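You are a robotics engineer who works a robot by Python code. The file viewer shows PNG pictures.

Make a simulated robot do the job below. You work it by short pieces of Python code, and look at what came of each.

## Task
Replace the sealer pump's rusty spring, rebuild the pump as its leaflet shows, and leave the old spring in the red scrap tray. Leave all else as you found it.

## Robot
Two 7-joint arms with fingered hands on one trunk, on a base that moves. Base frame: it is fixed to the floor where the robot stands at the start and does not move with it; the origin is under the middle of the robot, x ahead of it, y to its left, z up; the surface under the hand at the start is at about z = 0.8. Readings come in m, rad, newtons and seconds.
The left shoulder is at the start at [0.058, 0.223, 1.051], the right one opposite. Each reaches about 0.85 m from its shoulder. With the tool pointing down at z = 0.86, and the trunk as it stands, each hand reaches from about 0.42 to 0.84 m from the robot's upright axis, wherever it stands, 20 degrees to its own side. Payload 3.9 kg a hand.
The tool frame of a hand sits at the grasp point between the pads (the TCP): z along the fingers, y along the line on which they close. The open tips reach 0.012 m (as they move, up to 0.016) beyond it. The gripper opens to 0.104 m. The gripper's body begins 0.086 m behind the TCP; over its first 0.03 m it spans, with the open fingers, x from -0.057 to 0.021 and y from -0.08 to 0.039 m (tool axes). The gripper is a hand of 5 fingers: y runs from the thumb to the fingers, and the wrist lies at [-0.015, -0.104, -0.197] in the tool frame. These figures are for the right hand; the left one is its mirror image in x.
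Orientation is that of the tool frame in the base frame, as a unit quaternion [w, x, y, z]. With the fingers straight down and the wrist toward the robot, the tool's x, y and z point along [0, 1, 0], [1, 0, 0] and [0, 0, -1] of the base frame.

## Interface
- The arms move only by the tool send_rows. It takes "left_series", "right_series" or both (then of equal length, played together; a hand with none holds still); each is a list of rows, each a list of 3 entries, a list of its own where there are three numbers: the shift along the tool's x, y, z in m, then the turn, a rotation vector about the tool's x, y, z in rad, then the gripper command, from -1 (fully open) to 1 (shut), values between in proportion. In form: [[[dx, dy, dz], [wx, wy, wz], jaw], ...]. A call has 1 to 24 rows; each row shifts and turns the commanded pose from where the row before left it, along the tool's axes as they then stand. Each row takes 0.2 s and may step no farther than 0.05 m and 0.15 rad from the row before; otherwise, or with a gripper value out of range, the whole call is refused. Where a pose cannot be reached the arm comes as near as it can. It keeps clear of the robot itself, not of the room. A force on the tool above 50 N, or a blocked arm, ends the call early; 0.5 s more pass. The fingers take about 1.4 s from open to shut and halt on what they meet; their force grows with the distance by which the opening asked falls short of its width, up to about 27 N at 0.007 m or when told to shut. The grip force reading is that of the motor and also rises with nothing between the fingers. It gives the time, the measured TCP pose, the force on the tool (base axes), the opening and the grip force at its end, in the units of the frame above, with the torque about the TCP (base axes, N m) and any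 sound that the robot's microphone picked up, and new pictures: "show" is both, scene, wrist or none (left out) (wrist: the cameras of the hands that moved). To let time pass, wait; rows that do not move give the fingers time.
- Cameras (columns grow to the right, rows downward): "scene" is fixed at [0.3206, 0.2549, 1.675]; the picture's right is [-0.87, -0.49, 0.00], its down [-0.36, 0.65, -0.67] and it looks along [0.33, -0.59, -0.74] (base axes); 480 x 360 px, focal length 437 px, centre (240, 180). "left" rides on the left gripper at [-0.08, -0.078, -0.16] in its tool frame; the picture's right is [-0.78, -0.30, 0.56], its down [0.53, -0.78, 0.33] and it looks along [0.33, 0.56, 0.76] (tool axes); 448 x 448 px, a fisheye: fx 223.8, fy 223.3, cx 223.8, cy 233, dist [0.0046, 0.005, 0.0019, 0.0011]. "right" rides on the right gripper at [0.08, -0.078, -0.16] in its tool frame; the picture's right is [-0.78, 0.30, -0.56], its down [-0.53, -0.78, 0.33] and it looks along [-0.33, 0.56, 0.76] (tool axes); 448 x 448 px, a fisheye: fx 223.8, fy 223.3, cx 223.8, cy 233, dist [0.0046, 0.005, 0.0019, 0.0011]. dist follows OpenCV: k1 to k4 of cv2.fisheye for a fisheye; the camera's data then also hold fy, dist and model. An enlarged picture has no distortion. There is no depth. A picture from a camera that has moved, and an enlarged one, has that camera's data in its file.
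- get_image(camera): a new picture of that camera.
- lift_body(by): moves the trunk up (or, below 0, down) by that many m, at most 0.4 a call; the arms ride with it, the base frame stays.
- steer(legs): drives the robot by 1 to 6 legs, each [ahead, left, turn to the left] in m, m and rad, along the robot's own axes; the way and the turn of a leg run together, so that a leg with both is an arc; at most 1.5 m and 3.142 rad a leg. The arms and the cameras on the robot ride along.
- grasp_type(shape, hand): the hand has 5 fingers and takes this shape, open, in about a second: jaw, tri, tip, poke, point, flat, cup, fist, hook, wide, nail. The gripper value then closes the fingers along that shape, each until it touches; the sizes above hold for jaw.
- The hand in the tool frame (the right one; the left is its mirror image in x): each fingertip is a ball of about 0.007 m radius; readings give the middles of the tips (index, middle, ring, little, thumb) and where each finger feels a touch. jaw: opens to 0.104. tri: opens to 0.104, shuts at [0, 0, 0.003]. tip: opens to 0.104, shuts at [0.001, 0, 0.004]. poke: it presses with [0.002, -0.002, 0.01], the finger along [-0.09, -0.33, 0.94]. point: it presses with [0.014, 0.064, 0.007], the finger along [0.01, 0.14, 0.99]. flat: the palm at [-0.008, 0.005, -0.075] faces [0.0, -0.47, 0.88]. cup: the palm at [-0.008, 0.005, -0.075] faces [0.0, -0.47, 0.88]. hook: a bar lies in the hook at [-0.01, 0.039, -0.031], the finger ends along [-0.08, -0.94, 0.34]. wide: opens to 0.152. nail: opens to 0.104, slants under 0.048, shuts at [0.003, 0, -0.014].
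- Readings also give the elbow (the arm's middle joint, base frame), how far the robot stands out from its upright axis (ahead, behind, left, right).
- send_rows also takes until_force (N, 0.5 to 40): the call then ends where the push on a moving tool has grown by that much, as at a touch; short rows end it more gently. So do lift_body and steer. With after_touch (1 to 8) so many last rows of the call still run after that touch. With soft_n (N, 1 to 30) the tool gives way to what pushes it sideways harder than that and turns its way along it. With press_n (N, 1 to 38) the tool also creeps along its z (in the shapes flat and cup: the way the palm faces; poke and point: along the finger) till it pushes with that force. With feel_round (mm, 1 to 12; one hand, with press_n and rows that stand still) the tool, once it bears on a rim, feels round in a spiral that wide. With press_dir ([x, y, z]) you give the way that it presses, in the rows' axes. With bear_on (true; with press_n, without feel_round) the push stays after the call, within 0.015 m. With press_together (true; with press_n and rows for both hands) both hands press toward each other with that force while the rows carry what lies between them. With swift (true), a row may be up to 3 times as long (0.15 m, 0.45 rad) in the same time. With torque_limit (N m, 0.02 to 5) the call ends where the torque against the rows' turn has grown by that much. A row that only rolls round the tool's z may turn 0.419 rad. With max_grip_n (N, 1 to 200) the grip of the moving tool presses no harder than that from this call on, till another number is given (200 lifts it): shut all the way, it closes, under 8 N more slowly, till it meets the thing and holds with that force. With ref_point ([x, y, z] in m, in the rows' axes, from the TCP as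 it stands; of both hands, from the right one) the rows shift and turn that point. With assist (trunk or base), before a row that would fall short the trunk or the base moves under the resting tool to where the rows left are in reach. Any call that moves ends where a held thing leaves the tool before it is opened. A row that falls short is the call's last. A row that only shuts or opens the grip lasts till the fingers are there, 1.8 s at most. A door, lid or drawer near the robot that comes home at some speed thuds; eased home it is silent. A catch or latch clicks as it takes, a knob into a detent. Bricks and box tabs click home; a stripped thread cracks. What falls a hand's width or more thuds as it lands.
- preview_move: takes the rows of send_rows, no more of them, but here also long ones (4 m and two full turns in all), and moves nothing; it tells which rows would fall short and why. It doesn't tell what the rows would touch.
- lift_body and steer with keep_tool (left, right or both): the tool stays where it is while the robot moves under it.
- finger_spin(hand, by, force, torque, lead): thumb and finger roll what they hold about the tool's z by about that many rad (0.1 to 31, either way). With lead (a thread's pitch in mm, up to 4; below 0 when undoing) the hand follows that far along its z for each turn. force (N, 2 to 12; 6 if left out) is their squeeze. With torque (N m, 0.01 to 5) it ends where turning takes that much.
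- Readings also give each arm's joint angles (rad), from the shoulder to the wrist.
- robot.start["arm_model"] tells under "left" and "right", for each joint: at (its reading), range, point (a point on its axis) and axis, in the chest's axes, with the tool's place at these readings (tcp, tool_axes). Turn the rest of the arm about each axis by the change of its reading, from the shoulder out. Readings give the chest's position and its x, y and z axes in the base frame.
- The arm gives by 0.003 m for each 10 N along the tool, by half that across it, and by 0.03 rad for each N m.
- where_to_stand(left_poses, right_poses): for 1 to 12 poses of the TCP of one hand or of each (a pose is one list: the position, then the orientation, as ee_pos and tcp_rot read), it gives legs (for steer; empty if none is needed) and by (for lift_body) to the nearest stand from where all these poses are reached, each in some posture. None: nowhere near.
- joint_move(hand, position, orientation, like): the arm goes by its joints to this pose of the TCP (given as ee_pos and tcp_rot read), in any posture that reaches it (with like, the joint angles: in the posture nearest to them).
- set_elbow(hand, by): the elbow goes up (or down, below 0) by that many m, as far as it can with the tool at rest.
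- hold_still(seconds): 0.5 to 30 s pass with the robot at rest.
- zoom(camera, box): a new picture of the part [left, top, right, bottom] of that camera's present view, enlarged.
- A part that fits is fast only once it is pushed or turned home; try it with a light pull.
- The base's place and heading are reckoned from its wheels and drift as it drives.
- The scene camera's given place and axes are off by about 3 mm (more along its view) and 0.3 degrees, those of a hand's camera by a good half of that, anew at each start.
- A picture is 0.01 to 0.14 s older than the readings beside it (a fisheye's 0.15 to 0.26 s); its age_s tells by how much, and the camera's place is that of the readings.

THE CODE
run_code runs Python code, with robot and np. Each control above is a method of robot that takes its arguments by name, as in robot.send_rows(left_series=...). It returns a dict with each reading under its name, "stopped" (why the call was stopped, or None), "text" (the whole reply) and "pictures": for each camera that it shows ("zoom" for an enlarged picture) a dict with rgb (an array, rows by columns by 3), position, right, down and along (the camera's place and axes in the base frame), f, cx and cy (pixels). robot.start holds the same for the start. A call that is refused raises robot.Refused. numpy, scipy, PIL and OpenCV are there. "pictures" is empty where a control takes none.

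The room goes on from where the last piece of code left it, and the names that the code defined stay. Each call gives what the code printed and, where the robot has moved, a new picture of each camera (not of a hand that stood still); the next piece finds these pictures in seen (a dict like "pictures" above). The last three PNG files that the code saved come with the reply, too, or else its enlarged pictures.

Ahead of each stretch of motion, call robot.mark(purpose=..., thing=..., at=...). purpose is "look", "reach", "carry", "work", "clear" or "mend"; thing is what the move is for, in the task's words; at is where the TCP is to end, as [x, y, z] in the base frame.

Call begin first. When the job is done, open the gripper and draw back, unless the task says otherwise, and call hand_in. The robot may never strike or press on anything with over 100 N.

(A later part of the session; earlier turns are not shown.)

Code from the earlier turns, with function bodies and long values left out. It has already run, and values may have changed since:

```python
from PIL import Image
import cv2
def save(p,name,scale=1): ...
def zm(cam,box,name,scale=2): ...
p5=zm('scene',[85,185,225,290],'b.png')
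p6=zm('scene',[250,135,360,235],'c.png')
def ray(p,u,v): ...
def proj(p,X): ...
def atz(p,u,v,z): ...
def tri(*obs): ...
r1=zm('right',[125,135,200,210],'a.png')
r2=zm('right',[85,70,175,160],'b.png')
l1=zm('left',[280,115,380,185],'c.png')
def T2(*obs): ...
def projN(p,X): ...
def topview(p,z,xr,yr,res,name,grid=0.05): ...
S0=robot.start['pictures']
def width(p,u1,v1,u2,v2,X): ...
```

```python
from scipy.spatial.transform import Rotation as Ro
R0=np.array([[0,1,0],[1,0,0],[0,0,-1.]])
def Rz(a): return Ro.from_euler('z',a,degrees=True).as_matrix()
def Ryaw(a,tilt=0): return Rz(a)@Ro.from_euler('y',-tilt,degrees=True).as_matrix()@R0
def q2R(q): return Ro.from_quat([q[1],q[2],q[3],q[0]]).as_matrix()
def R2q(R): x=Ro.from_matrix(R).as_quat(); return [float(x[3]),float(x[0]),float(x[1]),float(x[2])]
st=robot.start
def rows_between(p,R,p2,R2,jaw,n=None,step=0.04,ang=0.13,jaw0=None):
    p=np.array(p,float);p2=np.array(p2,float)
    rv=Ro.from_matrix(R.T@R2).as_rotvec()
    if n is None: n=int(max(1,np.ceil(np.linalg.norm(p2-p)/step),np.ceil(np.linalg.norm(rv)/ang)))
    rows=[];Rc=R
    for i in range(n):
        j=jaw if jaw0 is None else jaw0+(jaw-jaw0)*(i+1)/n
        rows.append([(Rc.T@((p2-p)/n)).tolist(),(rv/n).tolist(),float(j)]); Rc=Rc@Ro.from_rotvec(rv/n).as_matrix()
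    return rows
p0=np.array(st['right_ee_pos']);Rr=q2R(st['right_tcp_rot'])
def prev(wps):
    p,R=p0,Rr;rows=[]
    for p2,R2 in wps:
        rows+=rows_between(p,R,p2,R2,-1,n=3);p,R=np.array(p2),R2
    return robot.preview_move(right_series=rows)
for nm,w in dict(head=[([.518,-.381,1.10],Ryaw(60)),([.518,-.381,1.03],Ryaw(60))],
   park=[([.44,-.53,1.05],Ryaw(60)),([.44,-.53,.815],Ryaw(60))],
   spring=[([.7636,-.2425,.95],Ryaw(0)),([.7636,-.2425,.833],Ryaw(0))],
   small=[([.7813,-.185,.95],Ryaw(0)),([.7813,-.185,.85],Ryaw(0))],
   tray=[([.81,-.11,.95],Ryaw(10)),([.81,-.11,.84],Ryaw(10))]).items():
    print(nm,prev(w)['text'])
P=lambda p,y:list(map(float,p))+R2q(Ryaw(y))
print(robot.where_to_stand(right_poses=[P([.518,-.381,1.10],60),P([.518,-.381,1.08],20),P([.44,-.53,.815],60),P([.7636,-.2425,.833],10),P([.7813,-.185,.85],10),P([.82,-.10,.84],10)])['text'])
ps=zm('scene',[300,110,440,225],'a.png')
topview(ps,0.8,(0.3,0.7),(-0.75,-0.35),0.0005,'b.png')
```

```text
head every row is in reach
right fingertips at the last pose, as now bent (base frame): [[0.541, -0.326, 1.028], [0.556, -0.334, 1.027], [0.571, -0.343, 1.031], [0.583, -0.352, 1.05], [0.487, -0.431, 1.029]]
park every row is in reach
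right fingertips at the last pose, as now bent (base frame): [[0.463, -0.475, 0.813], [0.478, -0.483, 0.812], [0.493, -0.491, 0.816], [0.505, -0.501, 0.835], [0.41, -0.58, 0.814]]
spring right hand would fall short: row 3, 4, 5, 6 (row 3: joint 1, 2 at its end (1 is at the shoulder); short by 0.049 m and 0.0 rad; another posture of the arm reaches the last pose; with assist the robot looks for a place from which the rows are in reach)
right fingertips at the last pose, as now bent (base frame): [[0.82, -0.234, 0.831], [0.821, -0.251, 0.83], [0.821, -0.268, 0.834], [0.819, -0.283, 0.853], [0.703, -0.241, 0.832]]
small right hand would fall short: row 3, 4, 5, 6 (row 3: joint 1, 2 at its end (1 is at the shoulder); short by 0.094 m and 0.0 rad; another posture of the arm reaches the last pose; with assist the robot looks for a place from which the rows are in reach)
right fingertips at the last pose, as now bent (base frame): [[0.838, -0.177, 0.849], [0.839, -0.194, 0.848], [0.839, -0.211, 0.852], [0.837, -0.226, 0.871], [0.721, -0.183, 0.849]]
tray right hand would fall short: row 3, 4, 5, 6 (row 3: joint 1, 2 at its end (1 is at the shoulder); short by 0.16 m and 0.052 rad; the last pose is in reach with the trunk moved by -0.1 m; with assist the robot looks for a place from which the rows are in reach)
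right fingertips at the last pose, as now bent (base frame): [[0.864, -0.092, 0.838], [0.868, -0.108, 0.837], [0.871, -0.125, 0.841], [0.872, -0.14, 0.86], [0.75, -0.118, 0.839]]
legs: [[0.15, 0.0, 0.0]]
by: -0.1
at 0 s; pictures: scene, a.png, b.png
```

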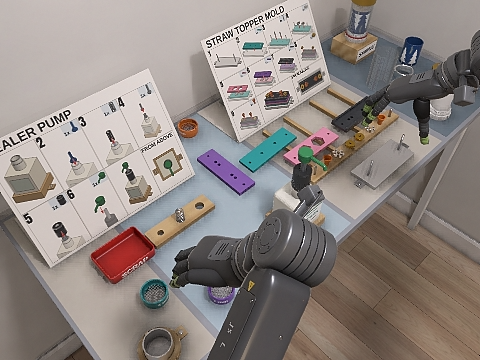

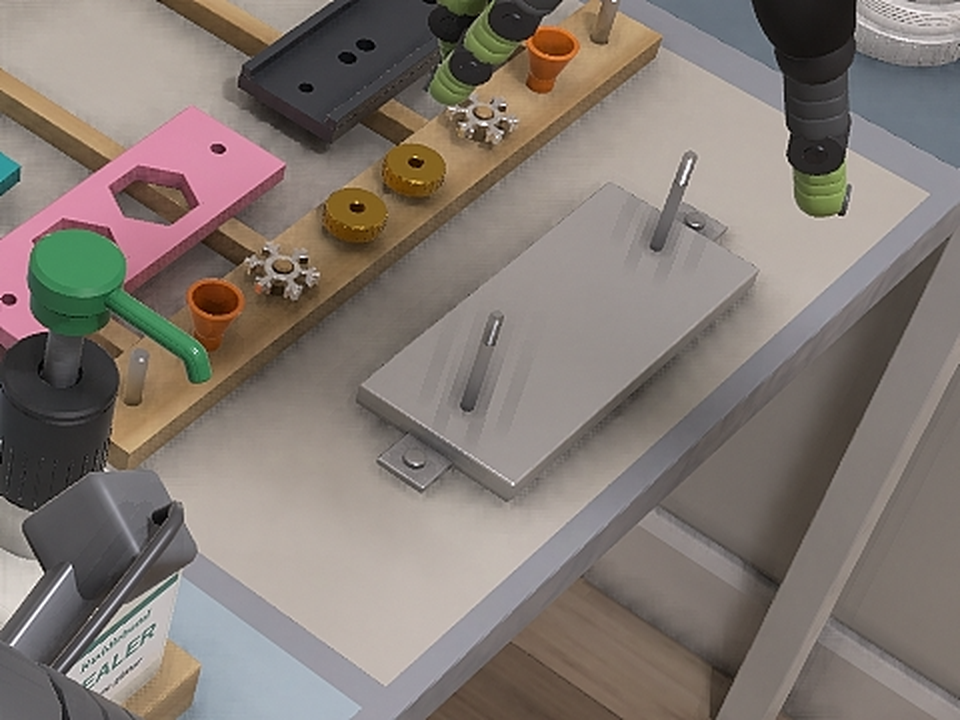

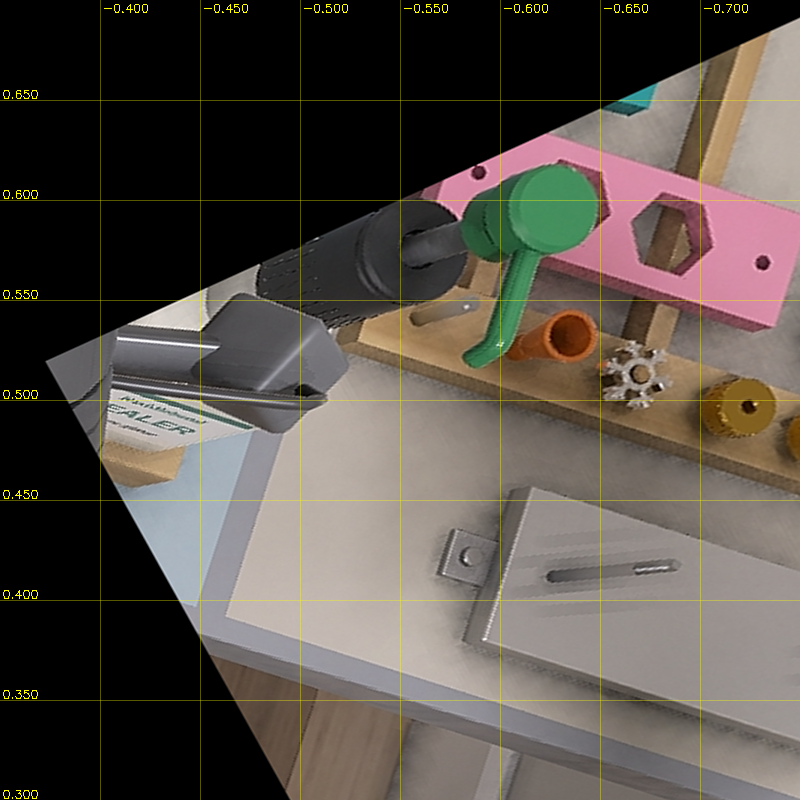

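```python
from scipy.optimize import least_squares
AM=robot.start['arm_model']
def chest(s): return np.array(s['chest position']),np.array(s['chest axes']).T
def fk(h,q,ch):
    m=AM[h];R=np.eye(3);t=np.zeros(3);pts=[]
    for i in range(7):
        a=np.array(m['axis'][i]);a=a/np.linalg.norm(a);p=np.array(m['point'][i])
        pts.append(R@p+t)
        Ri=Ro.from_rotvec(a*(q[i]-m['at'][i])).as_matrix()
        t=R@(p-Ri@p)+t;R=R@Ri
    cp,cR=ch
    return cR@(R@np.array(m['tcp'])+t)+cp, cR@R@np.array(m['tool_axes']).T, [cR@x+cp for x in pts]
ch0=chest(st)
for h in('left','right'):
    x=fk(h,st[h+'_joint angles'],ch0);print(x[0],st[h+'_ee_pos'],x[2][3],x[2][5])
def ik(h,p,R,ch,q0,elbz=None,w=0.01):
    rg=np.array(AM[h]['range']);q0=np.clip(np.array(q0,float),rg[:,0]+.051,rg[:,1]-.051)
    def f(q):
        x,Rx,pts=fk(h,q,ch)
        r=list((x-p)*10)+list(Ro.from_matrix(R.T@Rx).as_rotvec()*2)+list((q-q0)*w)
        if elbz is not None: r.append((pts[3][2]-elbz)*0.5)
        return r
    s=least_squares(f,q0,bounds=(rg[:,0]+.05,rg[:,1]-.05))
    x,Rx,pts=fk(h,s.x,ch)
    return s.x,np.linalg.norm(x-p),np.linalg.norm(Ro.from_matrix(R.T@Rx).as_rotvec()),pts
def stand(x,y,hd,dz=0):
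    cp,cR=ch0;return Rz(hd)@cp+np.array([x,y,dz]),Rz(hd)@cR
def segd(a,b,c):
    t=np.clip((c-a)@(b-a)/((b-a)@(b-a)),0,1);return np.linalg.norm(a+t*(b-a)-c)
qr=[1.5,0.6,-0.8,1.2,1.0,-1.5,1.0]
def study(h,sd,lst,q0):
    for nm,p,y in lst:
        q,e,er,pts=ik(h,np.array(p),Ryaw(y),sd,q0)
        dp=min(segd(pts[3],pts[5],np.array([.518,-.381,z])) for z in (0.9,0.95,1.0))
        print('%-7s'%nm,np.round(q,2),'err %.3f %.2f'%(e,er),'elb',np.round(pts[3],2),'wr',np.round(pts[5],2),'pump %.2f'%dp)
LR=[('headup',[.518,-.381,1.09],55),('head',[.518,-.381,1.03],55),('colup',[.518,-.381,1.07],20),('col',[.518,-.381,.975],20),('parkR',[.45,-.52,.82],55),('parkL',[.66,-.2,.83],10),('spring',[.7636,-.2425,.833],10),('small',[.7813,-.185,.85],10),('tray',[.82,-.10,.84],15)]
for sdd in [(0,0,0,0),(0.1,0,0,0),(0.1,0.0,0,0.08)]:
    print(sdd);study('right',stand(*sdd),LR,qr)
```

```text
[ 0.5023 -0.0195  1.0729] [0.504, -0.023, 1.0717] [0.3776 0.2564 1.117 ] [ 0.3978 -0.0044  1.2701]
[ 0.3726 -0.4726  1.0935] [0.3738, -0.4751, 1.0915] [ 0.0696 -0.5501  1.0705] [ 0.2682 -0.4874  1.2908]
(0, 0, 0, 0)
headup  [ 1.7   0.9  -0.56  1.23  1.6  -1.96 -0.56] err 0.000 0.00 elb [ 0.27 -0.47  1.06] wr [ 0.47 -0.48  1.29] pump 0.24
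head    [ 1.47  0.95 -0.46  1.36  1.59 -1.87 -0.57] err 0.000 0.00 elb [ 0.25 -0.48  1.02] wr [ 0.47 -0.48  1.23] pump 0.22
colup   [ 1.59  1.04 -0.59  1.57  1.4  -1.77  0.06] err 0.000 0.00 elb [ 0.23 -0.5   1.04] wr [ 0.43 -0.43  1.27] pump 0.26
col     [ 1.32  1.19 -0.62  1.73  1.43 -1.49  0.08] err 0.000 0.00 elb [ 0.18 -0.52  1.01] wr [ 0.43 -0.43  1.17] pump 0.20
parkR   [ 0.88  1.43 -0.69  1.32  2.06 -1.31 -1.2 ] err 0.000 0.00 elb [ 0.11 -0.55  1.02] wr [ 0.4  -0.61  1.02] pump 0.26
parkL   [ 1.35  0.62 -1.01  1.43  0.9  -1.26  0.5 ] err 0.000 0.00 elb [ 0.32 -0.4   0.96] wr [ 0.56 -0.23  1.03] pump 0.10
spring  [ 1.52  0.35 -0.94  0.67  0.98 -1.08  0.03] err 0.000 0.00 elb [ 0.37 -0.32  0.99] wr [ 0.66 -0.28  1.03] pump 0.08
small   [ 1.61  0.17 -0.94  0.45  0.95 -1.05  0.03] err 0.000 0.00 elb [ 0.38 -0.26  1.02] wr [ 0.68 -0.22  1.05] pump 0.14
tray    [ 1.66 -0.08 -0.87  0.13  0.91 -0.84 -0.1 ] err 0.021 0.10 elb [ 0.38 -0.18  1.04] wr [ 0.68 -0.14  1.03] pump 0.22
(0.1, 0, 0, 0)
headup  [ 1.53  1.14 -0.41  1.61  1.85 -1.96 -0.35] err 0.000 0.00 elb [ 0.3  -0.52  1.04] wr [ 0.47 -0.48  1.29] pump 0.24
head    [ 1.15  1.09 -0.08  1.73  1.75 -1.96 -0.38] err 0.000 0.00 elb [ 0.3  -0.51  0.98] wr [ 0.47 -0.48  1.23] pump 0.20
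colup   [ 1.48  1.32 -0.48  1.89  1.65 -1.75  0.2 ] err 0.000 0.00 elb [ 0.25 -0.54  1.05] wr [ 0.43 -0.43  1.27] pump 0.26
col     [ 1.46  1.59 -0.88  2.06  1.68 -1.29  0.15] err 0.000 0.00 elb [ 0.17 -0.55  1.06] wr [ 0.43 -0.43  1.17] pump 0.20
parkR   [ 1.6   1.78 -1.57  1.62  2.21 -1.19 -1.28] err 0.000 0.00 elb [ 0.11 -0.55  1.06] wr [ 0.4  -0.61  1.02] pump 0.26
parkL   [ 1.24  0.83 -1.    1.89  0.88 -1.36  0.73] err 0.000 0.00 elb [ 0.37 -0.45  0.95] wr [ 0.56 -0.23  1.03] pump 0.07
spring  [ 1.34  0.69 -0.97  1.4   0.95 -1.23  0.4 ] err 0.000 0.00 elb [ 0.41 -0.42  0.96] wr [ 0.66 -0.28  1.03] pump 0.03
small   [ 1.41  0.54 -1.01  1.31  0.91 -1.28  0.47] err 0.000 0.00 elb [ 0.44 -0.38  0.97] wr [ 0.68 -0.22  1.05] pump 0.05
tray    [ 1.48  0.28 -1.05  1.01  0.89 -1.19  0.37] err 0.000 0.00 elb [ 0.47 -0.3   0.98] wr [ 0.72 -0.14  1.04] pump 0.10
(0.1, 0.0, 0, 0.08)
headup  [ 1.04  1.06  0.    1.77  1.71 -1.96 -0.4 ] err 0.000 0.00 elb [ 0.29 -0.51  1.04] wr [ 0.47 -0.48  1.29] pump 0.24
head    [ 1.31  1.52 -0.81  1.84  2.01 -1.36 -0.61] err 0.000 0.00 elb [ 0.19 -0.55  1.13] wr [ 0.47 -0.48  1.23] pump 0.25
colup   [ 1.47  1.57 -0.82  2.04  1.69 -1.35  0.16] err 0.000 0.00 elb [ 0.18 -0.55  1.14] wr [ 0.43 -0.43  1.27] pump 0.29
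col     [ 1.38  1.67 -1.09  2.13  1.58 -1.02  0.15] err 0.000 0.00 elb [ 0.15 -0.55  1.14] wr [ 0.43 -0.43  1.17] pump 0.20
parkR   [ 1.42  1.71 -1.67  1.56  2.34 -0.98 -1.48] err 0.000 0.00 elb [ 0.13 -0.55  1.14] wr [ 0.4  -0.61  1.02] pump 0.26
parkL   [ 1.11  0.83 -1.07  1.83  0.75 -1.19  0.76] err 0.000 0.00 elb [ 0.35 -0.45  1.  ] wr [ 0.56 -0.23  1.03] pump 0.07
spring  [ 1.22  0.67 -1.02  1.34  0.89 -1.07  0.41] err 0.000 0.00 elb [ 0.39 -0.41  1.01] wr [ 0.66 -0.28  1.03] pump 0.03
small   [ 1.3   0.54 -1.06  1.28  0.84 -1.12  0.48] err 0.000 0.00 elb [ 0.42 -0.38  1.02] wr [ 0.68 -0.22  1.05] pump 0.06
tray    [ 1.37  0.27 -1.09  0.95  0.85 -1.04  0.37] err 0.000 0.00 elb [ 0.46 -0.29  1.02] wr [ 0.72 -0.14  1.04] pump 0.11
at 0 s; pictures: none, as the robot has not moved
```

```python
fdir=np.array([np.cos(np.radians(-17.7)),np.sin(np.radians(-17.7)),0]);ldir=np.array([-fdir[1],fdir[0],0])
ql=[1.5,0.4,-0.9,1.3,1.0,-1.5,0.8]
LR=[('headup',[.518,-.381,1.08],50),('head',[.518,-.381,1.03],50),('colup',[.518,-.381,1.08],20),('col',[.518,-.381,.975],20),('col',[.518,-.381,.975],-20),('col',[.518,-.381,.975],70),('parkR',[.45,-.52,.82],50)]
LL=[('up',[.518,-.381,1.06],-50),('spr',[.518,-.381,.965],-50),('spring',[.7636,-.2425,.833],-40),('small',[.7813,-.185,.85],-40),('tray',[.82,-.10,.84],-30),('wait',[.58,-.08,1.0],-60)]
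for f_,l_,hd,dz in [(0.08,-0.05,-18,0),(0.06,-0.0,-30,0),(0.08,-0.08,-18,0.08)]:
    xy=f_*fdir+l_*ldir;sd=stand(xy[0],xy[1],hd,dz);print(f_,l_,hd,dz,xy)
    study('right',sd,LR,qr);study('left',sd,LL,ql)
zm('right',[100,280,380,448],'a.png');save(robot.get_image(camera='right')['pictures']['right'],'b.png',2)
```

```text
0.08 -0.05 -18 0 [ 0.061 -0.072  0.   ]
headup  [ 1.66  0.51 -0.61  1.43  1.56 -1.85 -0.28] err 0.000 0.00 elb [ 0.28 -0.54  1.05] wr [ 0.46 -0.47  1.28] pump 0.25
head    [ 1.54  0.57 -0.63  1.53  1.55 -1.77 -0.29] err 0.000 0.00 elb [ 0.26 -0.55  1.01] wr [ 0.46 -0.47  1.23] pump 0.23
colup   [ 1.7   0.6  -0.74  1.64  1.38 -1.77  0.26] err 0.000 0.00 elb [ 0.26 -0.55  1.06] wr [ 0.43 -0.43  1.28] pump 0.27
col     [ 1.47  0.72 -0.8   1.83  1.3  -1.57  0.28] err 0.000 0.00 elb [ 0.22 -0.57  1.  ] wr [ 0.43 -0.43  1.17] pump 0.20
col     [ 1.57  0.64 -0.95  1.93  0.98 -1.84  1.04] err 0.000 0.00 elb [ 0.25 -0.56  1.02] wr [ 0.41 -0.36  1.17] pump 0.20
col     [ 1.43  0.52 -0.6   1.44  1.61 -1.83 -0.67] err 0.000 0.00 elb [ 0.27 -0.53  0.98] wr [ 0.5  -0.48  1.17] pump 0.19
parkR   [ 0.93  0.96 -0.5   1.61  1.6  -1.47 -0.79] err 0.000 0.00 elb [ 0.11 -0.6   0.92] wr [ 0.39 -0.61  1.02] pump 0.26
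up      [ 1.85 -0.13 -1.    1.22  1.04 -1.64  0.66] err 0.000 0.00 elb [ 0.47 -0.03  1.1 ] wr [ 0.46 -0.29  1.26] pump 0.27
spr     [ 1.66 -0.07 -1.1   1.39  0.93 -1.55  0.74] err 0.000 0.00 elb [ 0.48 -0.02  1.03] wr [ 0.46 -0.29  1.16] pump 0.19
spring  [ 1.49  0.18 -1.05  0.91  0.92 -1.14  0.25] err 0.000 0.00 elb [0.5  0.06 0.98] wr [ 0.69 -0.16  1.03] pump 0.28
small   [ 1.48  0.31 -1.    0.99  0.98 -1.18  0.17] err 0.000 0.00 elb [0.51 0.11 0.98] wr [ 0.71 -0.11  1.05] pump 0.34
tray    [ 1.46  0.44 -0.98  0.98  0.96 -1.17  0.22] err 0.000 0.00 elb [0.5  0.15 0.98] wr [ 0.74 -0.03  1.04] pump 0.41
wait    [ 1.49  0.73 -0.73  1.9   1.38 -1.65  0.28] err 0.000 0.00 elb [0.49 0.24 1.  ] wr [0.54 0.02 1.2 ] pump 0.45
0.06 -0.0 -30 0 [ 0.0572 -0.0182  0.    ]
headup  [ 1.76  0.26 -0.66  1.04  1.49 -1.84 -0.59] err 0.000 0.00 elb [ 0.24 -0.46  1.07] wr [ 0.46 -0.47  1.28] pump 0.26
head    [ 1.64  0.31 -0.69  1.16  1.49 -1.77 -0.58] err 0.000 0.00 elb [ 0.23 -0.47  1.04] wr [ 0.46 -0.47  1.23] pump 0.23
colup   [ 1.75  0.37 -0.78  1.33  1.35 -1.7  -0.  ] err 0.000 0.00 elb [ 0.21 -0.49  1.07] wr [ 0.43 -0.43  1.28] pump 0.27
col     [ 1.53  0.47 -0.85  1.52  1.3  -1.53  0.02] err 0.000 0.00 elb [ 0.18 -0.5   1.  ] wr [ 0.43 -0.43  1.17] pump 0.20
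col     [ 1.61  0.45 -1.    1.67  0.96 -1.68  0.82] err 0.000 0.00 elb [ 0.19 -0.5   1.02] wr [ 0.41 -0.36  1.17] pump 0.20
col     [ 1.58  0.24 -0.67  1.02  1.53 -1.87 -0.98] err 0.000 0.00 elb [ 0.24 -0.46  1.02] wr [ 0.5  -0.48  1.17] pump 0.19
parkR   [ 1.22  0.62 -0.65  1.19  1.5  -1.6  -1.03] err 0.000 0.00 elb [ 0.12 -0.52  0.93] wr [ 0.39 -0.61  1.02] pump 0.26
up      [ 1.85 -0.02 -1.01  1.21  0.98 -1.67  0.71] err 0.000 0.00 elb [ 0.49 -0.04  1.1 ] wr [ 0.46 -0.29  1.26] pump 0.27
spr     [ 1.66  0.05 -1.09  1.37  0.88 -1.59  0.79] err 0.000 0.00 elb [ 0.5  -0.02  1.03] wr [ 0.46 -0.29  1.16] pump 0.19
spring  [ 1.45  0.38 -1.03  1.04  0.88 -1.18  0.38] err 0.000 0.00 elb [0.53 0.09 0.97] wr [ 0.69 -0.16  1.03] pump 0.28
small   [ 1.44  0.51 -0.98  1.13  0.94 -1.22  0.31] err 0.000 0.00 elb [0.54 0.13 0.98] wr [ 0.71 -0.11  1.05] pump 0.34
tray    [ 1.39  0.66 -0.95  1.16  0.92 -1.21  0.37] err 0.000 0.00 elb [0.54 0.18 0.97] wr [ 0.74 -0.03  1.04] pump 0.41
wait    [ 1.46  0.89 -0.69  1.99  1.37 -1.67  0.42] err 0.000 0.00 elb [0.53 0.25 1.01] wr [0.54 0.02 1.2 ] pump 0.45
0.08 -0.08 -18 0.08 [ 0.0519 -0.1005  0.    ]
headup  [ 1.49  0.54 -0.69  1.59  1.51 -1.69 -0.25] err 0.000 0.00 elb [ 0.26 -0.57  1.08] wr [ 0.46 -0.47  1.28] pump 0.27
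head    [ 1.39  0.59 -0.72  1.65  1.48 -1.6  -0.28] err 0.000 0.00 elb [ 0.24 -0.58  1.05] wr [ 0.46 -0.47  1.23] pump 0.24
colup   [ 1.55  0.63 -0.82  1.79  1.29 -1.62  0.34] err 0.000 0.00 elb [ 0.24 -0.59  1.09] wr [ 0.43 -0.43  1.28] pump 0.28
col     [ 1.35  0.71 -0.92  1.89  1.17 -1.41  0.34] err 0.000 0.00 elb [ 0.21 -0.6   1.04] wr [ 0.43 -0.43  1.17] pump 0.20
col     [ 1.42  0.6  -1.04  1.98  0.82 -1.75  1.12] err 0.000 0.00 elb [ 0.24 -0.58  1.05] wr [ 0.41 -0.36  1.17] pump 0.20
col     [ 1.29  0.53 -0.69  1.52  1.55 -1.67 -0.71] err 0.000 0.00 elb [ 0.25 -0.56  1.02] wr [ 0.5  -0.48  1.17] pump 0.20
parkR   [ 0.84  0.92 -0.62  1.6   1.54 -1.28 -0.83] err 0.000 0.00 elb [ 0.09 -0.62  0.98] wr [ 0.39 -0.61  1.02] pump 0.26
up      [ 1.67  0.   -1.07  1.46  0.97 -1.59  0.72] err 0.000 0.00 elb [ 0.48 -0.02  1.12] wr [ 0.46 -0.29  1.26] pump 0.27
spr     [ 1.49  0.05 -1.17  1.54  0.83 -1.48  0.76] err 0.000 0.00 elb [ 0.48 -0.01  1.06] wr [ 0.46 -0.29  1.16] pump 0.19
spring  [ 1.36  0.23 -1.07  0.88  0.91 -1.    0.19] err 0.000 0.00 elb [0.48 0.05 1.02] wr [ 0.69 -0.16  1.03] pump 0.28
small   [ 1.36  0.35 -1.02  0.96  0.98 -1.04  0.1 ] err 0.000 0.00 elb [0.49 0.1  1.02] wr [ 0.71 -0.11  1.05] pump 0.34
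tray    [ 1.34  0.46 -0.99  0.91  0.97 -1.    0.14] err 0.000 0.00 elb [0.48 0.13 1.02] wr [ 0.74 -0.03  1.04] pump 0.41
wait    [ 1.29  0.89 -0.76  1.98  1.34 -1.46  0.2 ] err 0.000 0.00 elb [0.44 0.26 1.05] wr [0.54 0.02 1.2 ] pump 0.45
at 0 s; pictures: a.png, b.png
```

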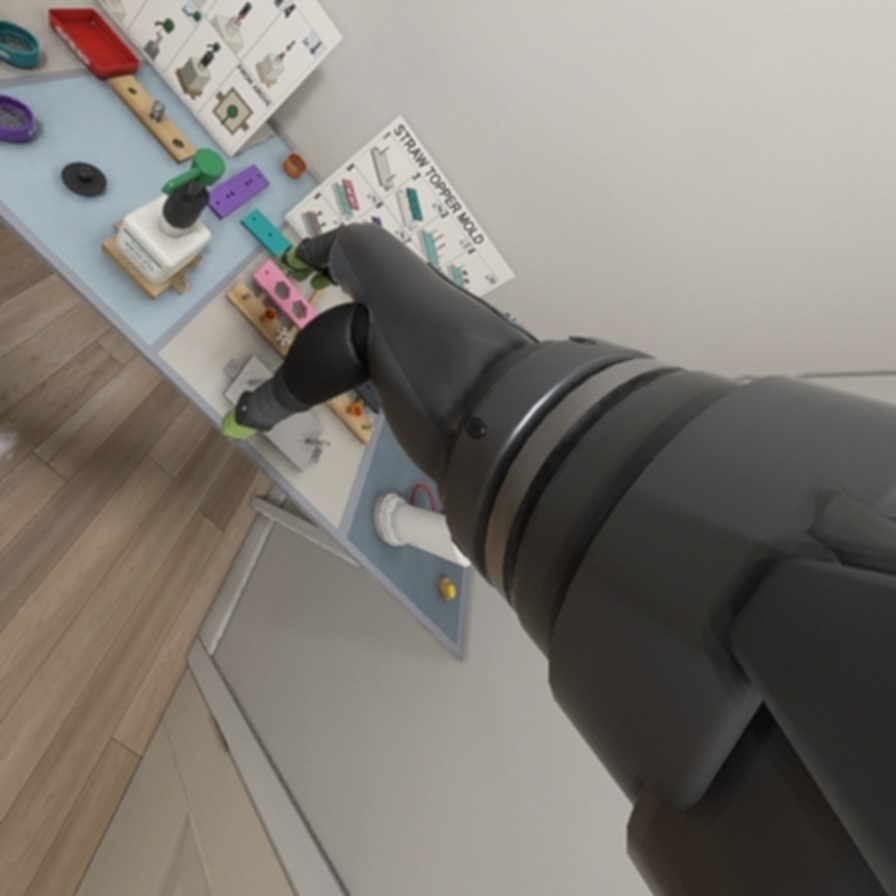

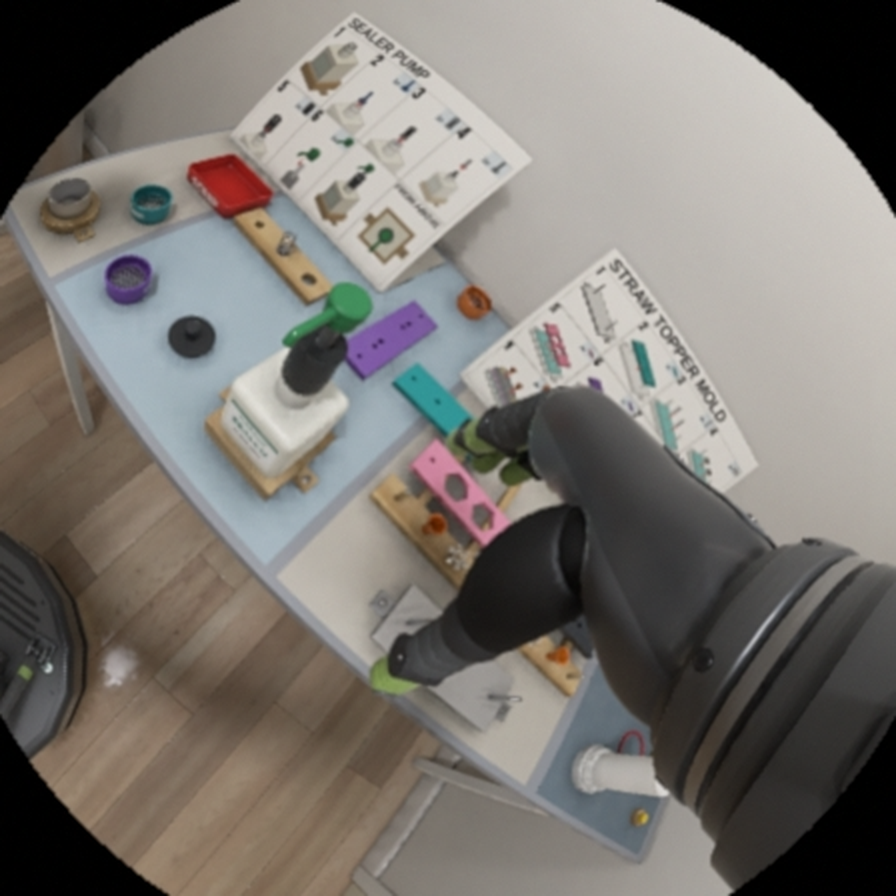

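```python
LL=[('hup',[.518,-.381,1.09],-90),('head',[.518,-.381,1.033],-90),('hup',[.518,-.381,1.09],-100),('head',[.518,-.381,1.033],-100),('parkL',[.66,-.19,.82],-90),('parkL',[.66,-.19,.82],-70),('spr',[.518,-.381,.965],-60),('spring',[.7636,-.2425,.833],-50),('tray',[.82,-.10,.84],-40)]
LR=[('stage',[.43,-.52,1.06],25),('colup',[.518,-.381,1.08],20),('col',[.518,-.381,.975],20),('col',[.518,-.381,.975],-30),('col',[.518,-.381,.975],80),('parkR',[.45,-.52,.84],30)]
for sdd in [(0.065,-0.06,-24,0),(0.065,-0.075,-20,0)]:
    sd=stand(*sdd);print(sdd);study('left',sd,LL,ql);study('right',sd,LR,qr)
```

```text
(0.065, -0.06, -24, 0)
hup     [ 1.84 -0.06 -0.82  1.06  1.32 -1.62 -0.08] err 0.000 0.00 elb [ 0.49 -0.04  1.1 ] wr [ 0.53 -0.28  1.29] pump 0.29
head    [ 1.72 -0.01 -0.88  1.2   1.29 -1.55 -0.04] err 0.000 0.00 elb [ 0.5  -0.03  1.06] wr [ 0.53 -0.28  1.23] pump 0.25
hup     [ 1.85 -0.1  -0.77  0.96  1.37 -1.65 -0.29] err 0.000 0.00 elb [ 0.48 -0.05  1.1 ] wr [ 0.55 -0.28  1.29] pump 0.29
head    [ 1.72 -0.04 -0.83  1.11  1.35 -1.58 -0.26] err 0.000 0.00 elb [ 0.5  -0.04  1.06] wr [ 0.55 -0.28  1.23] pump 0.25
parkL   [ 1.24  0.52 -0.83  1.38  1.36 -1.36 -0.53] err 0.000 0.00 elb [0.51 0.15 0.92] wr [ 0.68 -0.09  1.02] pump 0.34
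parkL   [ 1.26  0.6  -0.94  1.55  1.18 -1.24 -0.05] err 0.000 0.00 elb [0.51 0.17 0.93] wr [ 0.64 -0.09  1.02] pump 0.32
spr     [ 1.63  0.05 -1.07  1.45  0.99 -1.53  0.61] err 0.000 0.00 elb [ 0.51 -0.01  1.03] wr [ 0.48 -0.28  1.16] pump 0.19
spring  [ 1.44  0.33 -0.99  1.02  1.01 -1.16  0.09] err 0.000 0.00 elb [0.52 0.08 0.97] wr [ 0.71 -0.15  1.03] pump 0.30
tray    [ 1.4   0.6  -0.91  1.09  1.06 -1.18  0.06] err 0.000 0.00 elb [0.52 0.17 0.97] wr [ 0.75 -0.02  1.04] pump 0.43
stage   [ 1.56  0.82 -0.56  1.56  1.54 -1.81 -0.17] err 0.000 0.00 elb [ 0.14 -0.59  1.03] wr [ 0.34 -0.58  1.26] pump 0.36
colup   [ 1.72  0.49 -0.77  1.54  1.37 -1.74  0.19] err 0.000 0.00 elb [ 0.24 -0.54  1.06] wr [ 0.43 -0.43  1.28] pump 0.27
col     [ 1.5   0.59 -0.84  1.73  1.29 -1.56  0.21] err 0.000 0.00 elb [ 0.21 -0.55  1.  ] wr [ 0.43 -0.43  1.17] pump 0.20
col     [ 1.61  0.49 -1.01  1.84  0.91 -1.89  1.14] err 0.000 0.00 elb [ 0.24 -0.54  1.02] wr [ 0.42 -0.34  1.17] pump 0.20
col     [ 1.51  0.34 -0.63  1.21  1.61 -1.93 -0.93] err 0.000 0.00 elb [ 0.27 -0.5   0.99] wr [ 0.51 -0.49  1.17] pump 0.18
parkR   [ 1.08  0.93 -0.66  1.67  1.47 -1.34 -0.42] err 0.000 0.00 elb [ 0.08 -0.59  0.94] wr [ 0.37 -0.59  1.04] pump 0.26
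(0.065, -0.075, -20, 0)
hup     [ 1.85 -0.12 -0.82  1.03  1.33 -1.62 -0.12] err 0.000 0.00 elb [ 0.48 -0.04  1.1 ] wr [ 0.53 -0.28  1.29] pump 0.29
head    [ 1.72 -0.06 -0.88  1.17  1.3  -1.55 -0.08] err 0.000 0.00 elb [ 0.49 -0.03  1.06] wr [ 0.53 -0.28  1.23] pump 0.25
hup     [ 1.86 -0.15 -0.77  0.92  1.38 -1.65 -0.33] err 0.000 0.00 elb [ 0.47 -0.05  1.1 ] wr [ 0.55 -0.28  1.29] pump 0.29
head    [ 1.72 -0.1  -0.83  1.08  1.36 -1.59 -0.3 ] err 0.000 0.00 elb [ 0.49 -0.04  1.06] wr [ 0.55 -0.28  1.23] pump 0.25
parkL   [ 1.26  0.45 -0.84  1.33  1.36 -1.37 -0.58] err 0.000 0.00 elb [0.5  0.14 0.93] wr [ 0.68 -0.09  1.02] pump 0.34
parkL   [ 1.27  0.53 -0.95  1.5   1.19 -1.24 -0.1 ] err 0.000 0.00 elb [0.5  0.17 0.93] wr [ 0.64 -0.09  1.02] pump 0.32
spr     [ 1.64  0.   -1.07  1.44  1.   -1.52  0.58] err 0.000 0.00 elb [ 0.5  -0.01  1.03] wr [ 0.48 -0.28  1.16] pump 0.19
spring  [ 1.46  0.25 -1.    0.95  1.03 -1.15  0.04] err 0.000 0.00 elb [0.51 0.07 0.97] wr [ 0.71 -0.15  1.03] pump 0.30
tray    [ 1.43  0.51 -0.92  1.01  1.06 -1.17 -0.  ] err 0.000 0.00 elb [0.51 0.15 0.97] wr [ 0.75 -0.02  1.04] pump 0.43
stage   [ 1.52  0.91 -0.52  1.66  1.57 -1.82 -0.1 ] err 0.000 0.00 elb [ 0.15 -0.61  1.02] wr [ 0.34 -0.58  1.26] pump 0.36
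colup   [ 1.71  0.56 -0.75  1.63  1.37 -1.76  0.26] err 0.000 0.00 elb [ 0.26 -0.55  1.06] wr [ 0.43 -0.43  1.28] pump 0.27
col     [ 1.49  0.67 -0.82  1.81  1.29 -1.57  0.28] err 0.000 0.00 elb [ 0.22 -0.57  1.  ] wr [ 0.43 -0.43  1.17] pump 0.20
col     [ 1.6   0.55 -0.99  1.91  0.92 -1.94  1.2 ] err 0.000 0.00 elb [ 0.26 -0.55  1.02] wr [ 0.42 -0.34  1.17] pump 0.19
col     [ 1.46  0.42 -0.61  1.33  1.63 -1.92 -0.85] err 0.000 0.00 elb [ 0.28 -0.52  0.98] wr [ 0.51 -0.49  1.17] pump 0.18
parkR   [ 1.01  1.06 -0.65  1.77  1.51 -1.28 -0.36] err 0.000 0.00 elb [ 0.08 -0.61  0.95] wr [ 0.37 -0.59  1.04] pump 0.26
at 0 s; pictures: none, as the robot has not moved
```

```python
robot.mark(purpose='reach',thing='sealer pump',at=[0.516,-0.286,1.072])
r=robot.steer(legs=[[0.0766,-0.0455,-0.419]])
print(r['text']);st=r
```

```text
clock: 2.0
left_ee_pos: [0.5157, -0.2853, 1.0698]
left_tcp_rot: [-0.002, 0.839, 0.545, 0.0]
left_wrist_force: [0.4, -0.4, -0.3]
left_torque: [0.05, -0.01, 0.02]
left_gripper_width: 0.1036
left_grasp_force: 0.1
left_shape: jaw
left_fingertips: [[-0.0056, 0.0578, 0.0031], [0.0108, 0.0586, 0.0039], [0.028, 0.0606, -0.0007], [0.0426, 0.0567, -0.0186], [-0.0009, -0.058, 0.0018]]
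left_joint angles: [1.911, 0.152, -1.063, 1.616, 1.082, -1.974, 1.241]
left_elbow: [0.516, 0.021, 1.1158]
right_ee_pos: [0.2121, -0.6461, 1.0896]
right_tcp_rot: [-0.003, 0.839, 0.544, 0.0]
right_wrist_force: [0.0, 0.6, 0.9]
right_torque: [0.02, 0.02, 0.04]
right_gripper_width: 0.1033
right_grasp_force: 0.1
right_shape: jaw
right_fingertips: [[0.0063, 0.0575, 0.0031], [-0.0102, 0.0592, 0.0038], [-0.0281, 0.0591, -0.0001], [-0.0437, 0.0573, -0.0185], [-0.0003, -0.0585, 0.0017]]
right_joint angles: [0.492, 1.585, 0.513, 1.836, 1.635, -1.754, 0.278]
right_elbow: [-0.0984, -0.5893, 1.0714]
trunk travel left (down, up): [-0.175, 0.216]
robot x, y, heading: [0.0639, -0.0581, -0.422]
stands out: [0.58, 0.424, 0.321, 0.612]
chest position: [0.0821, -0.0694, 1.0565]
chest axes: [[0.9003, -0.4015, -0.1681], [0.4077, 0.9131, 0.0026], [0.1525, -0.0709, 0.9858]]
at 2 s; pictures: scene, right, left
```

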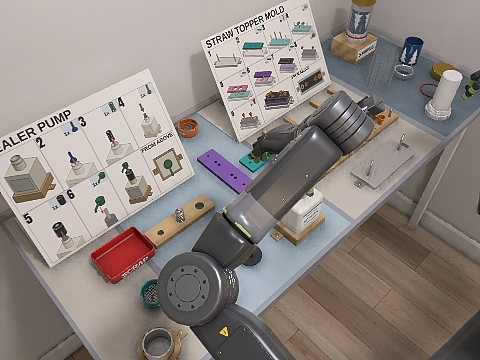

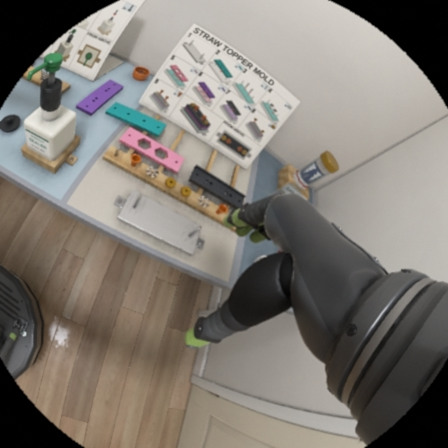

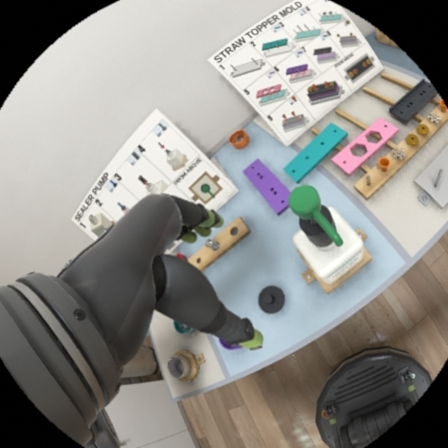

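```python
def look(cam,X,half,name,scale=2,show=True):
    p=robot.get_image(camera=cam)['pictures'][cam]
    c=projN(p,np.array(X,float)); d=np.linalg.norm(np.array(X)-p['position']); h=half/d*p['f']
    W,H=(480,360) if cam=='scene' else (448,448)
    hx=h*(4/3 if cam=='scene' else 1)
    box=[int(max(0,c[0]-hx)),int(max(0,c[1]-h)),int(min(W,c[0]+hx+1)),int(min(H,c[1]+h+1))]
    z=robot.zoom(camera=cam,box=box)['pictures']['zoom']
    if show: save(z,name,scale)
    return z
A1=look('left',[.518,-.381,1.0],0.055,'a.png')
A2=look('right',[.518,-.381,1.0],0.055,'b.png')
A3=look('left',[.76,-.26,0.82],0.08,'c.png')
print(A1['f'],A2['f'])
```

```text
836.5 329.7
at 2 s; pictures: a.png, b.png, c.png
```

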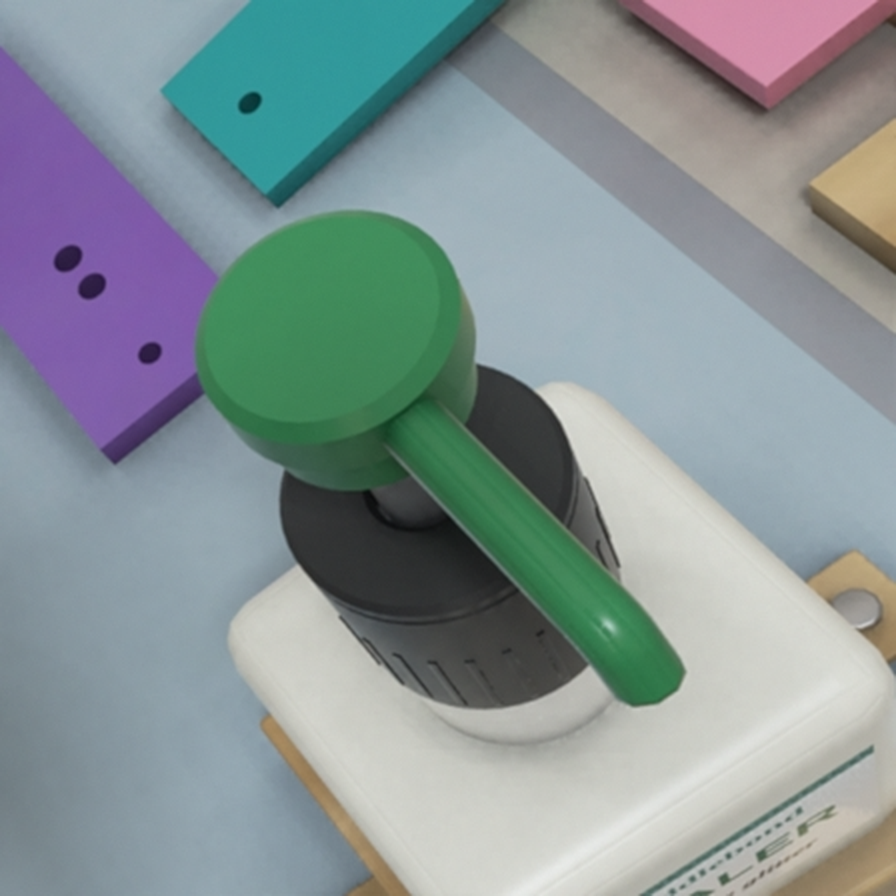

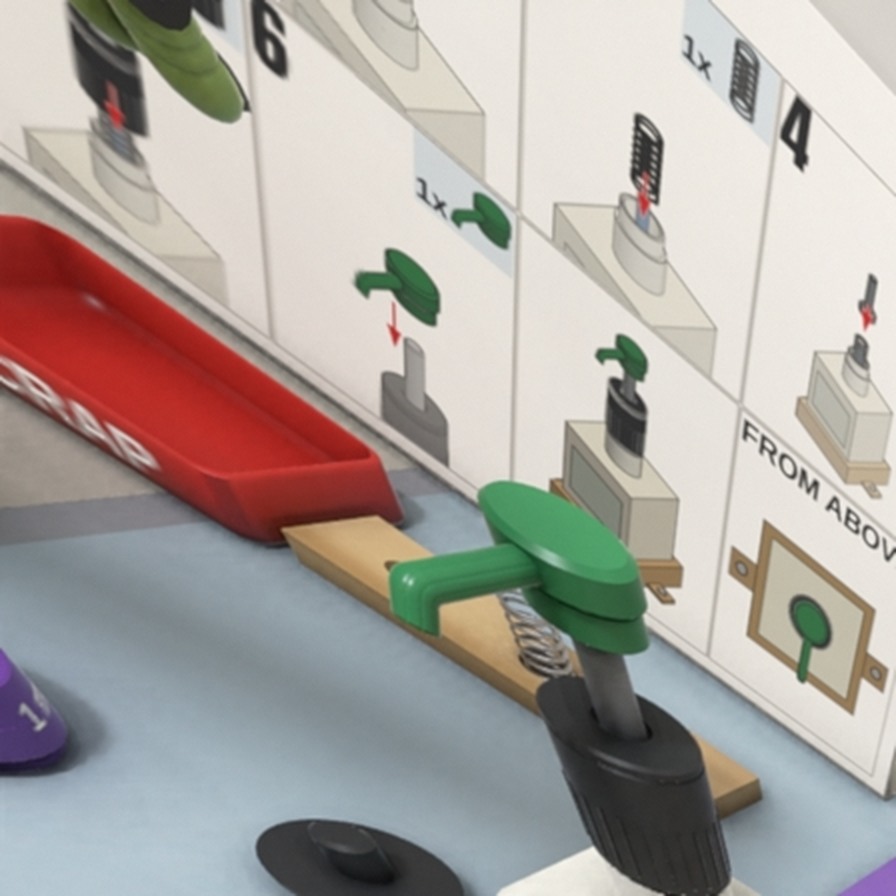

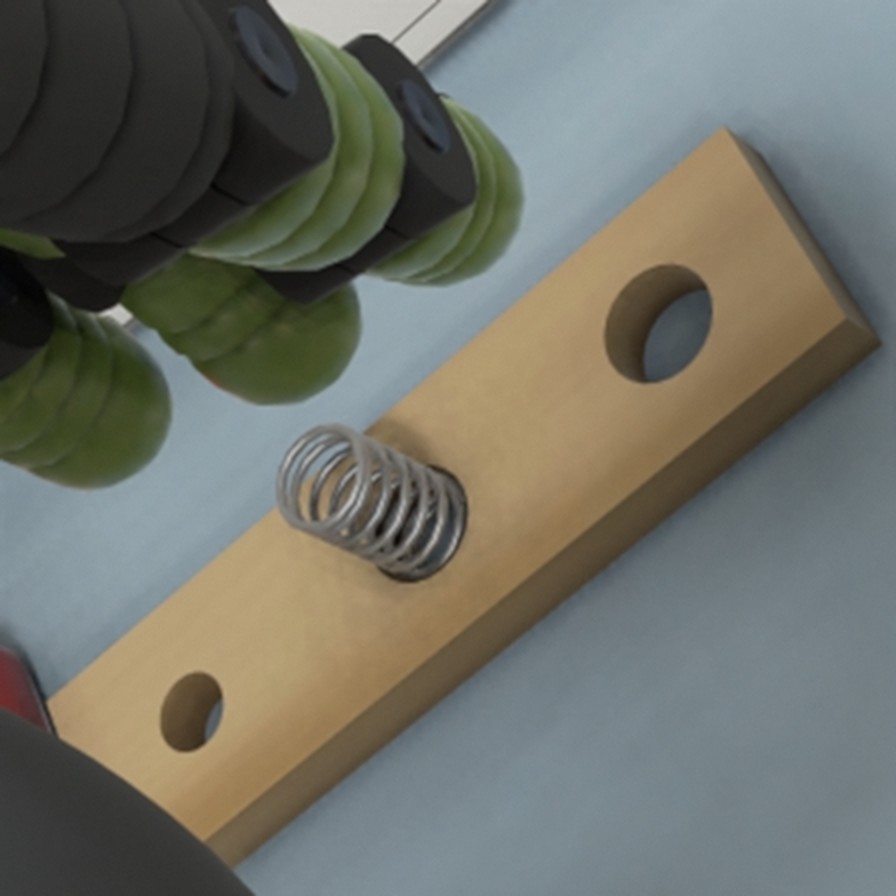

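```python
def pose(h): return np.array(st[h+'_ee_pos']),q2R(st[h+'_tcp_rot'])
def yaw_of(R): return np.degrees(np.arctan2(R[1,1],R[0,1]))
def brief(r,hs=('left','right')):
    print('t',r['clock'],'stopped:',r['stopped'])
    for h in hs:
        R=q2R(r[h+'_tcp_rot'])
        print(h,r[h+'_ee_pos'],'yaw %.1f'%yaw_of(R),'z',np.round(R[:,2],3),'F',r[h+'_wrist_force'],'T',r[h+'_torque'],'w',r[h+'_gripper_width'],'g',r[h+'_grasp_force'])
        print('   tips',r[h+'_fingertips'],'q',r[h+'_joint angles'],'elb',r[h+'_elbow'])
    known=('clock','left_ee','right_ee','left_tcp','right_tcp','left_wrist_force:','right_wrist_force:','left_torque','right_torque','left_gri','right_gri','left_gra','right_gra','left_sh','right_sh','left_fingertips','right_fingertips','left_jo','right_jo','left_el','right_el','trunk tr','robot x','stands','chest')
    for l in r['text'].split('\n'):
        if not l.startswith(known): print('  >',l)
def do(fn,hs=('left','right'),**k):
    global st
    r=fn(**k); st=r; brief(r,hs); return r
robot.mark(purpose='reach',thing='pump collar',at=[0.43,-0.50,1.08])
do(robot.joint_move,('right',),hand='right',position=[0.43,-0.50,1.08],orientation=R2q(Ryaw(15)),like=[1.56,0.82,-0.56,1.56,1.54,-1.81,-0.05])
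robot.mark(purpose='reach',thing='pump head',at=[0.518,-0.381,1.033])
do(robot.grasp_type,('left',),shape='tri',hand='left')
print(st['text'])
```

```text
t 5.9 stopped: None
right [0.4295, -0.5008, 1.0809] yaw 15.1 z [-0.     0.003 -1.   ] F [-0.4, 0.3, 0.9] T [0.01, 0.02, 0.03] w 0.1037 g 0.1
   tips [[0.0063, 0.0575, 0.0031], [-0.0102, 0.0592, 0.0038], [-0.0281, 0.0591, -0.0001], [-0.0437, 0.0573, -0.0185], [-0.0003, -0.0585, 0.0017]] q [1.819, 0.929, -0.902, 1.649, 1.637, -1.649, 0.079] elb [0.1147, -0.6045, 1.0764]
t 6.8 stopped: None
left [0.5154, -0.2838, 1.071] yaw -24.0 z [-0.001  0.002 -1.   ] F [0.2, -1.2, -0.2] T [0.02, 0.01, 0.05] w 0.1023 g 0.0
   tips [[-0.0082, 0.0573, 0.0028], [0.0086, 0.0584, 0.004], [0.0248, -0.0077, -0.0532], [0.0363, -0.0096, -0.056], [-0.0009, -0.058, 0.0018]] q [1.918, 0.148, -1.059, 1.618, 1.084, -1.981, 1.244] elb [0.5152, 0.0191, 1.1164]
clock: 6.8
left_ee_pos: [0.5154, -0.2838, 1.071]
left_tcp_rot: [-0.001, 0.839, 0.545, 0.0]
left_wrist_force: [0.2, -1.2, -0.2]
left_torque: [0.02, 0.01, 0.05]
left_gripper_width: 0.1023
left_grasp_force: 0.0
left_shape: tri
left_fingertips: [[-0.0082, 0.0573, 0.0028], [0.0086, 0.0584, 0.004], [0.0248, -0.0077, -0.0532], [0.0363, -0.0096, -0.056], [-0.0009, -0.058, 0.0018]]
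left_joint angles: [1.918, 0.148, -1.059, 1.618, 1.084, -1.981, 1.244]
left_elbow: [0.5152, 0.0191, 1.1164]
right_ee_pos: [0.4296, -0.5007, 1.0808]
right_tcp_rot: [-0.001, 0.608, 0.794, 0.001]
right_wrist_force: [-0.5, 0.8, -0.2]
right_torque: [0.03, 0.01, 0.02]
right_gripper_width: 0.1037
right_grasp_force: 0.0
right_shape: jaw
right_fingertips: [[0.0063, 0.0575, 0.0031], [-0.0102, 0.0592, 0.0038], [-0.0281, 0.0591, -0.0001], [-0.0437, 0.0573, -0.0185], [-0.0003, -0.0585, 0.0017]]
right_joint angles: [1.817, 0.929, -0.902, 1.649, 1.637, -1.649, 0.079]
right_elbow: [0.1147, -0.6045, 1.0764]
trunk travel left (down, up): [-0.175, 0.216]
robot x, y, heading: [0.064, -0.0582, -0.422]
stands out: [0.595, 0.424, 0.321, 0.556]
chest position: [0.083, -0.0691, 1.0548]
chest axes: [[0.8998, -0.4014, -0.1711], [0.4077, 0.9131, 0.0016], [0.1556, -0.0712, 0.9852]]
at 7 s; pictures: scene, right
```

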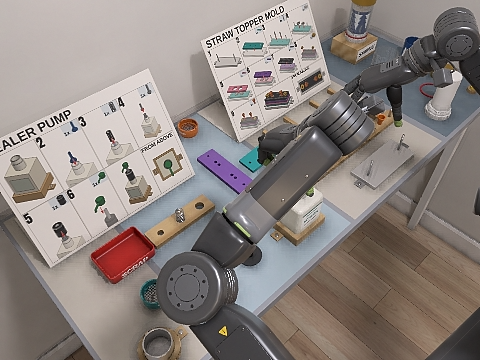

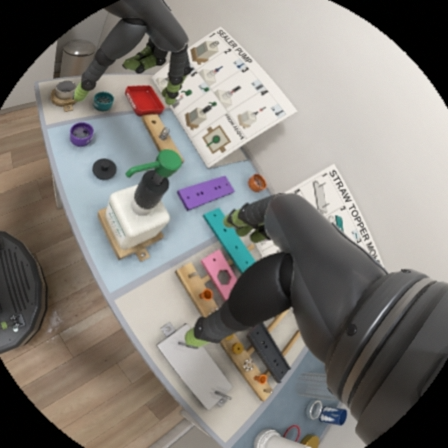

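```python
def view(p,X,half,size=800):
    X=np.array(X,float);o=np.array(p['position']);al=X-o;d=np.linalg.norm(al);al/=d
    rt=np.cross(al,[0,0,1.]);rt/=np.linalg.norm(rt);dn=np.cross(al,rt)
    f=size/2/(half/d)
    u,v=np.meshgrid(np.arange(size)+.5,np.arange(size)+.5)
    D=al+((u-size/2)/f)[...,None]*rt+((v-size/2)/f)[...,None]*dn
    uv=projN(p,o+D).astype(np.float32)
    im=cv2.remap(np.asarray(p['rgb']).astype(np.uint8),uv[...,0]-.5,uv[...,1]-.5,cv2.INTER_CUBIC)
    return dict(rgb=im,position=o,right=rt,down=dn,along=al,f=f,cx=size/2,cy=size/2,src={k:v for k,v in p.items() if k!='rgb'},cam=p.get('cam'),clock=st['clock'])
def vlook(cam,X,half,name=None,size=800,m=1.15):
    z=look(cam,X,half*m,None,show=False);z['cam']=cam
    v=view(z,X,half,size)
    if name: save(v,name)
    return v
def circle(c,r,n=72,ax=(0,0,1)):
    ax=np.array(ax,float);ax/=np.linalg.norm(ax);e1=np.cross([0,1,0],ax);e1/=np.linalg.norm(e1);e2=np.cross(ax,e1)
    t=np.linspace(0,2*np.pi,n,endpoint=False);return np.array(c)+r*(np.cos(t)[:,None]*e1+np.sin(t)[:,None]*e2)
def overlay(v,name,circs=(),pts=(),col=(255,255,0)):
    im=np.ascontiguousarray(v['rgb']).copy()
    for c in circs:
        for u in projN(v,circle(*c)): cv2.circle(im,(int(u[0]),int(u[1])),1,col,-1)
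    for X in pts:
        u=projN(v,np.array(X)); cv2.drawMarker(im,(int(u[0]),int(u[1])),(255,0,255),cv2.MARKER_CROSS,12,1)
    if name: Image.fromarray(im).save(name)
    return im
B1=vlook('right',[.518,-.381,0.985],0.07,'a.png',900)
B2=vlook('left',[.518,-.381,1.0],0.06,'b.png',900)
B3=vlook('right',[.755,-.27,0.82],0.09,'c.png',900)
```

```text
at 7 s; pictures: a.png, b.png, c.png
```

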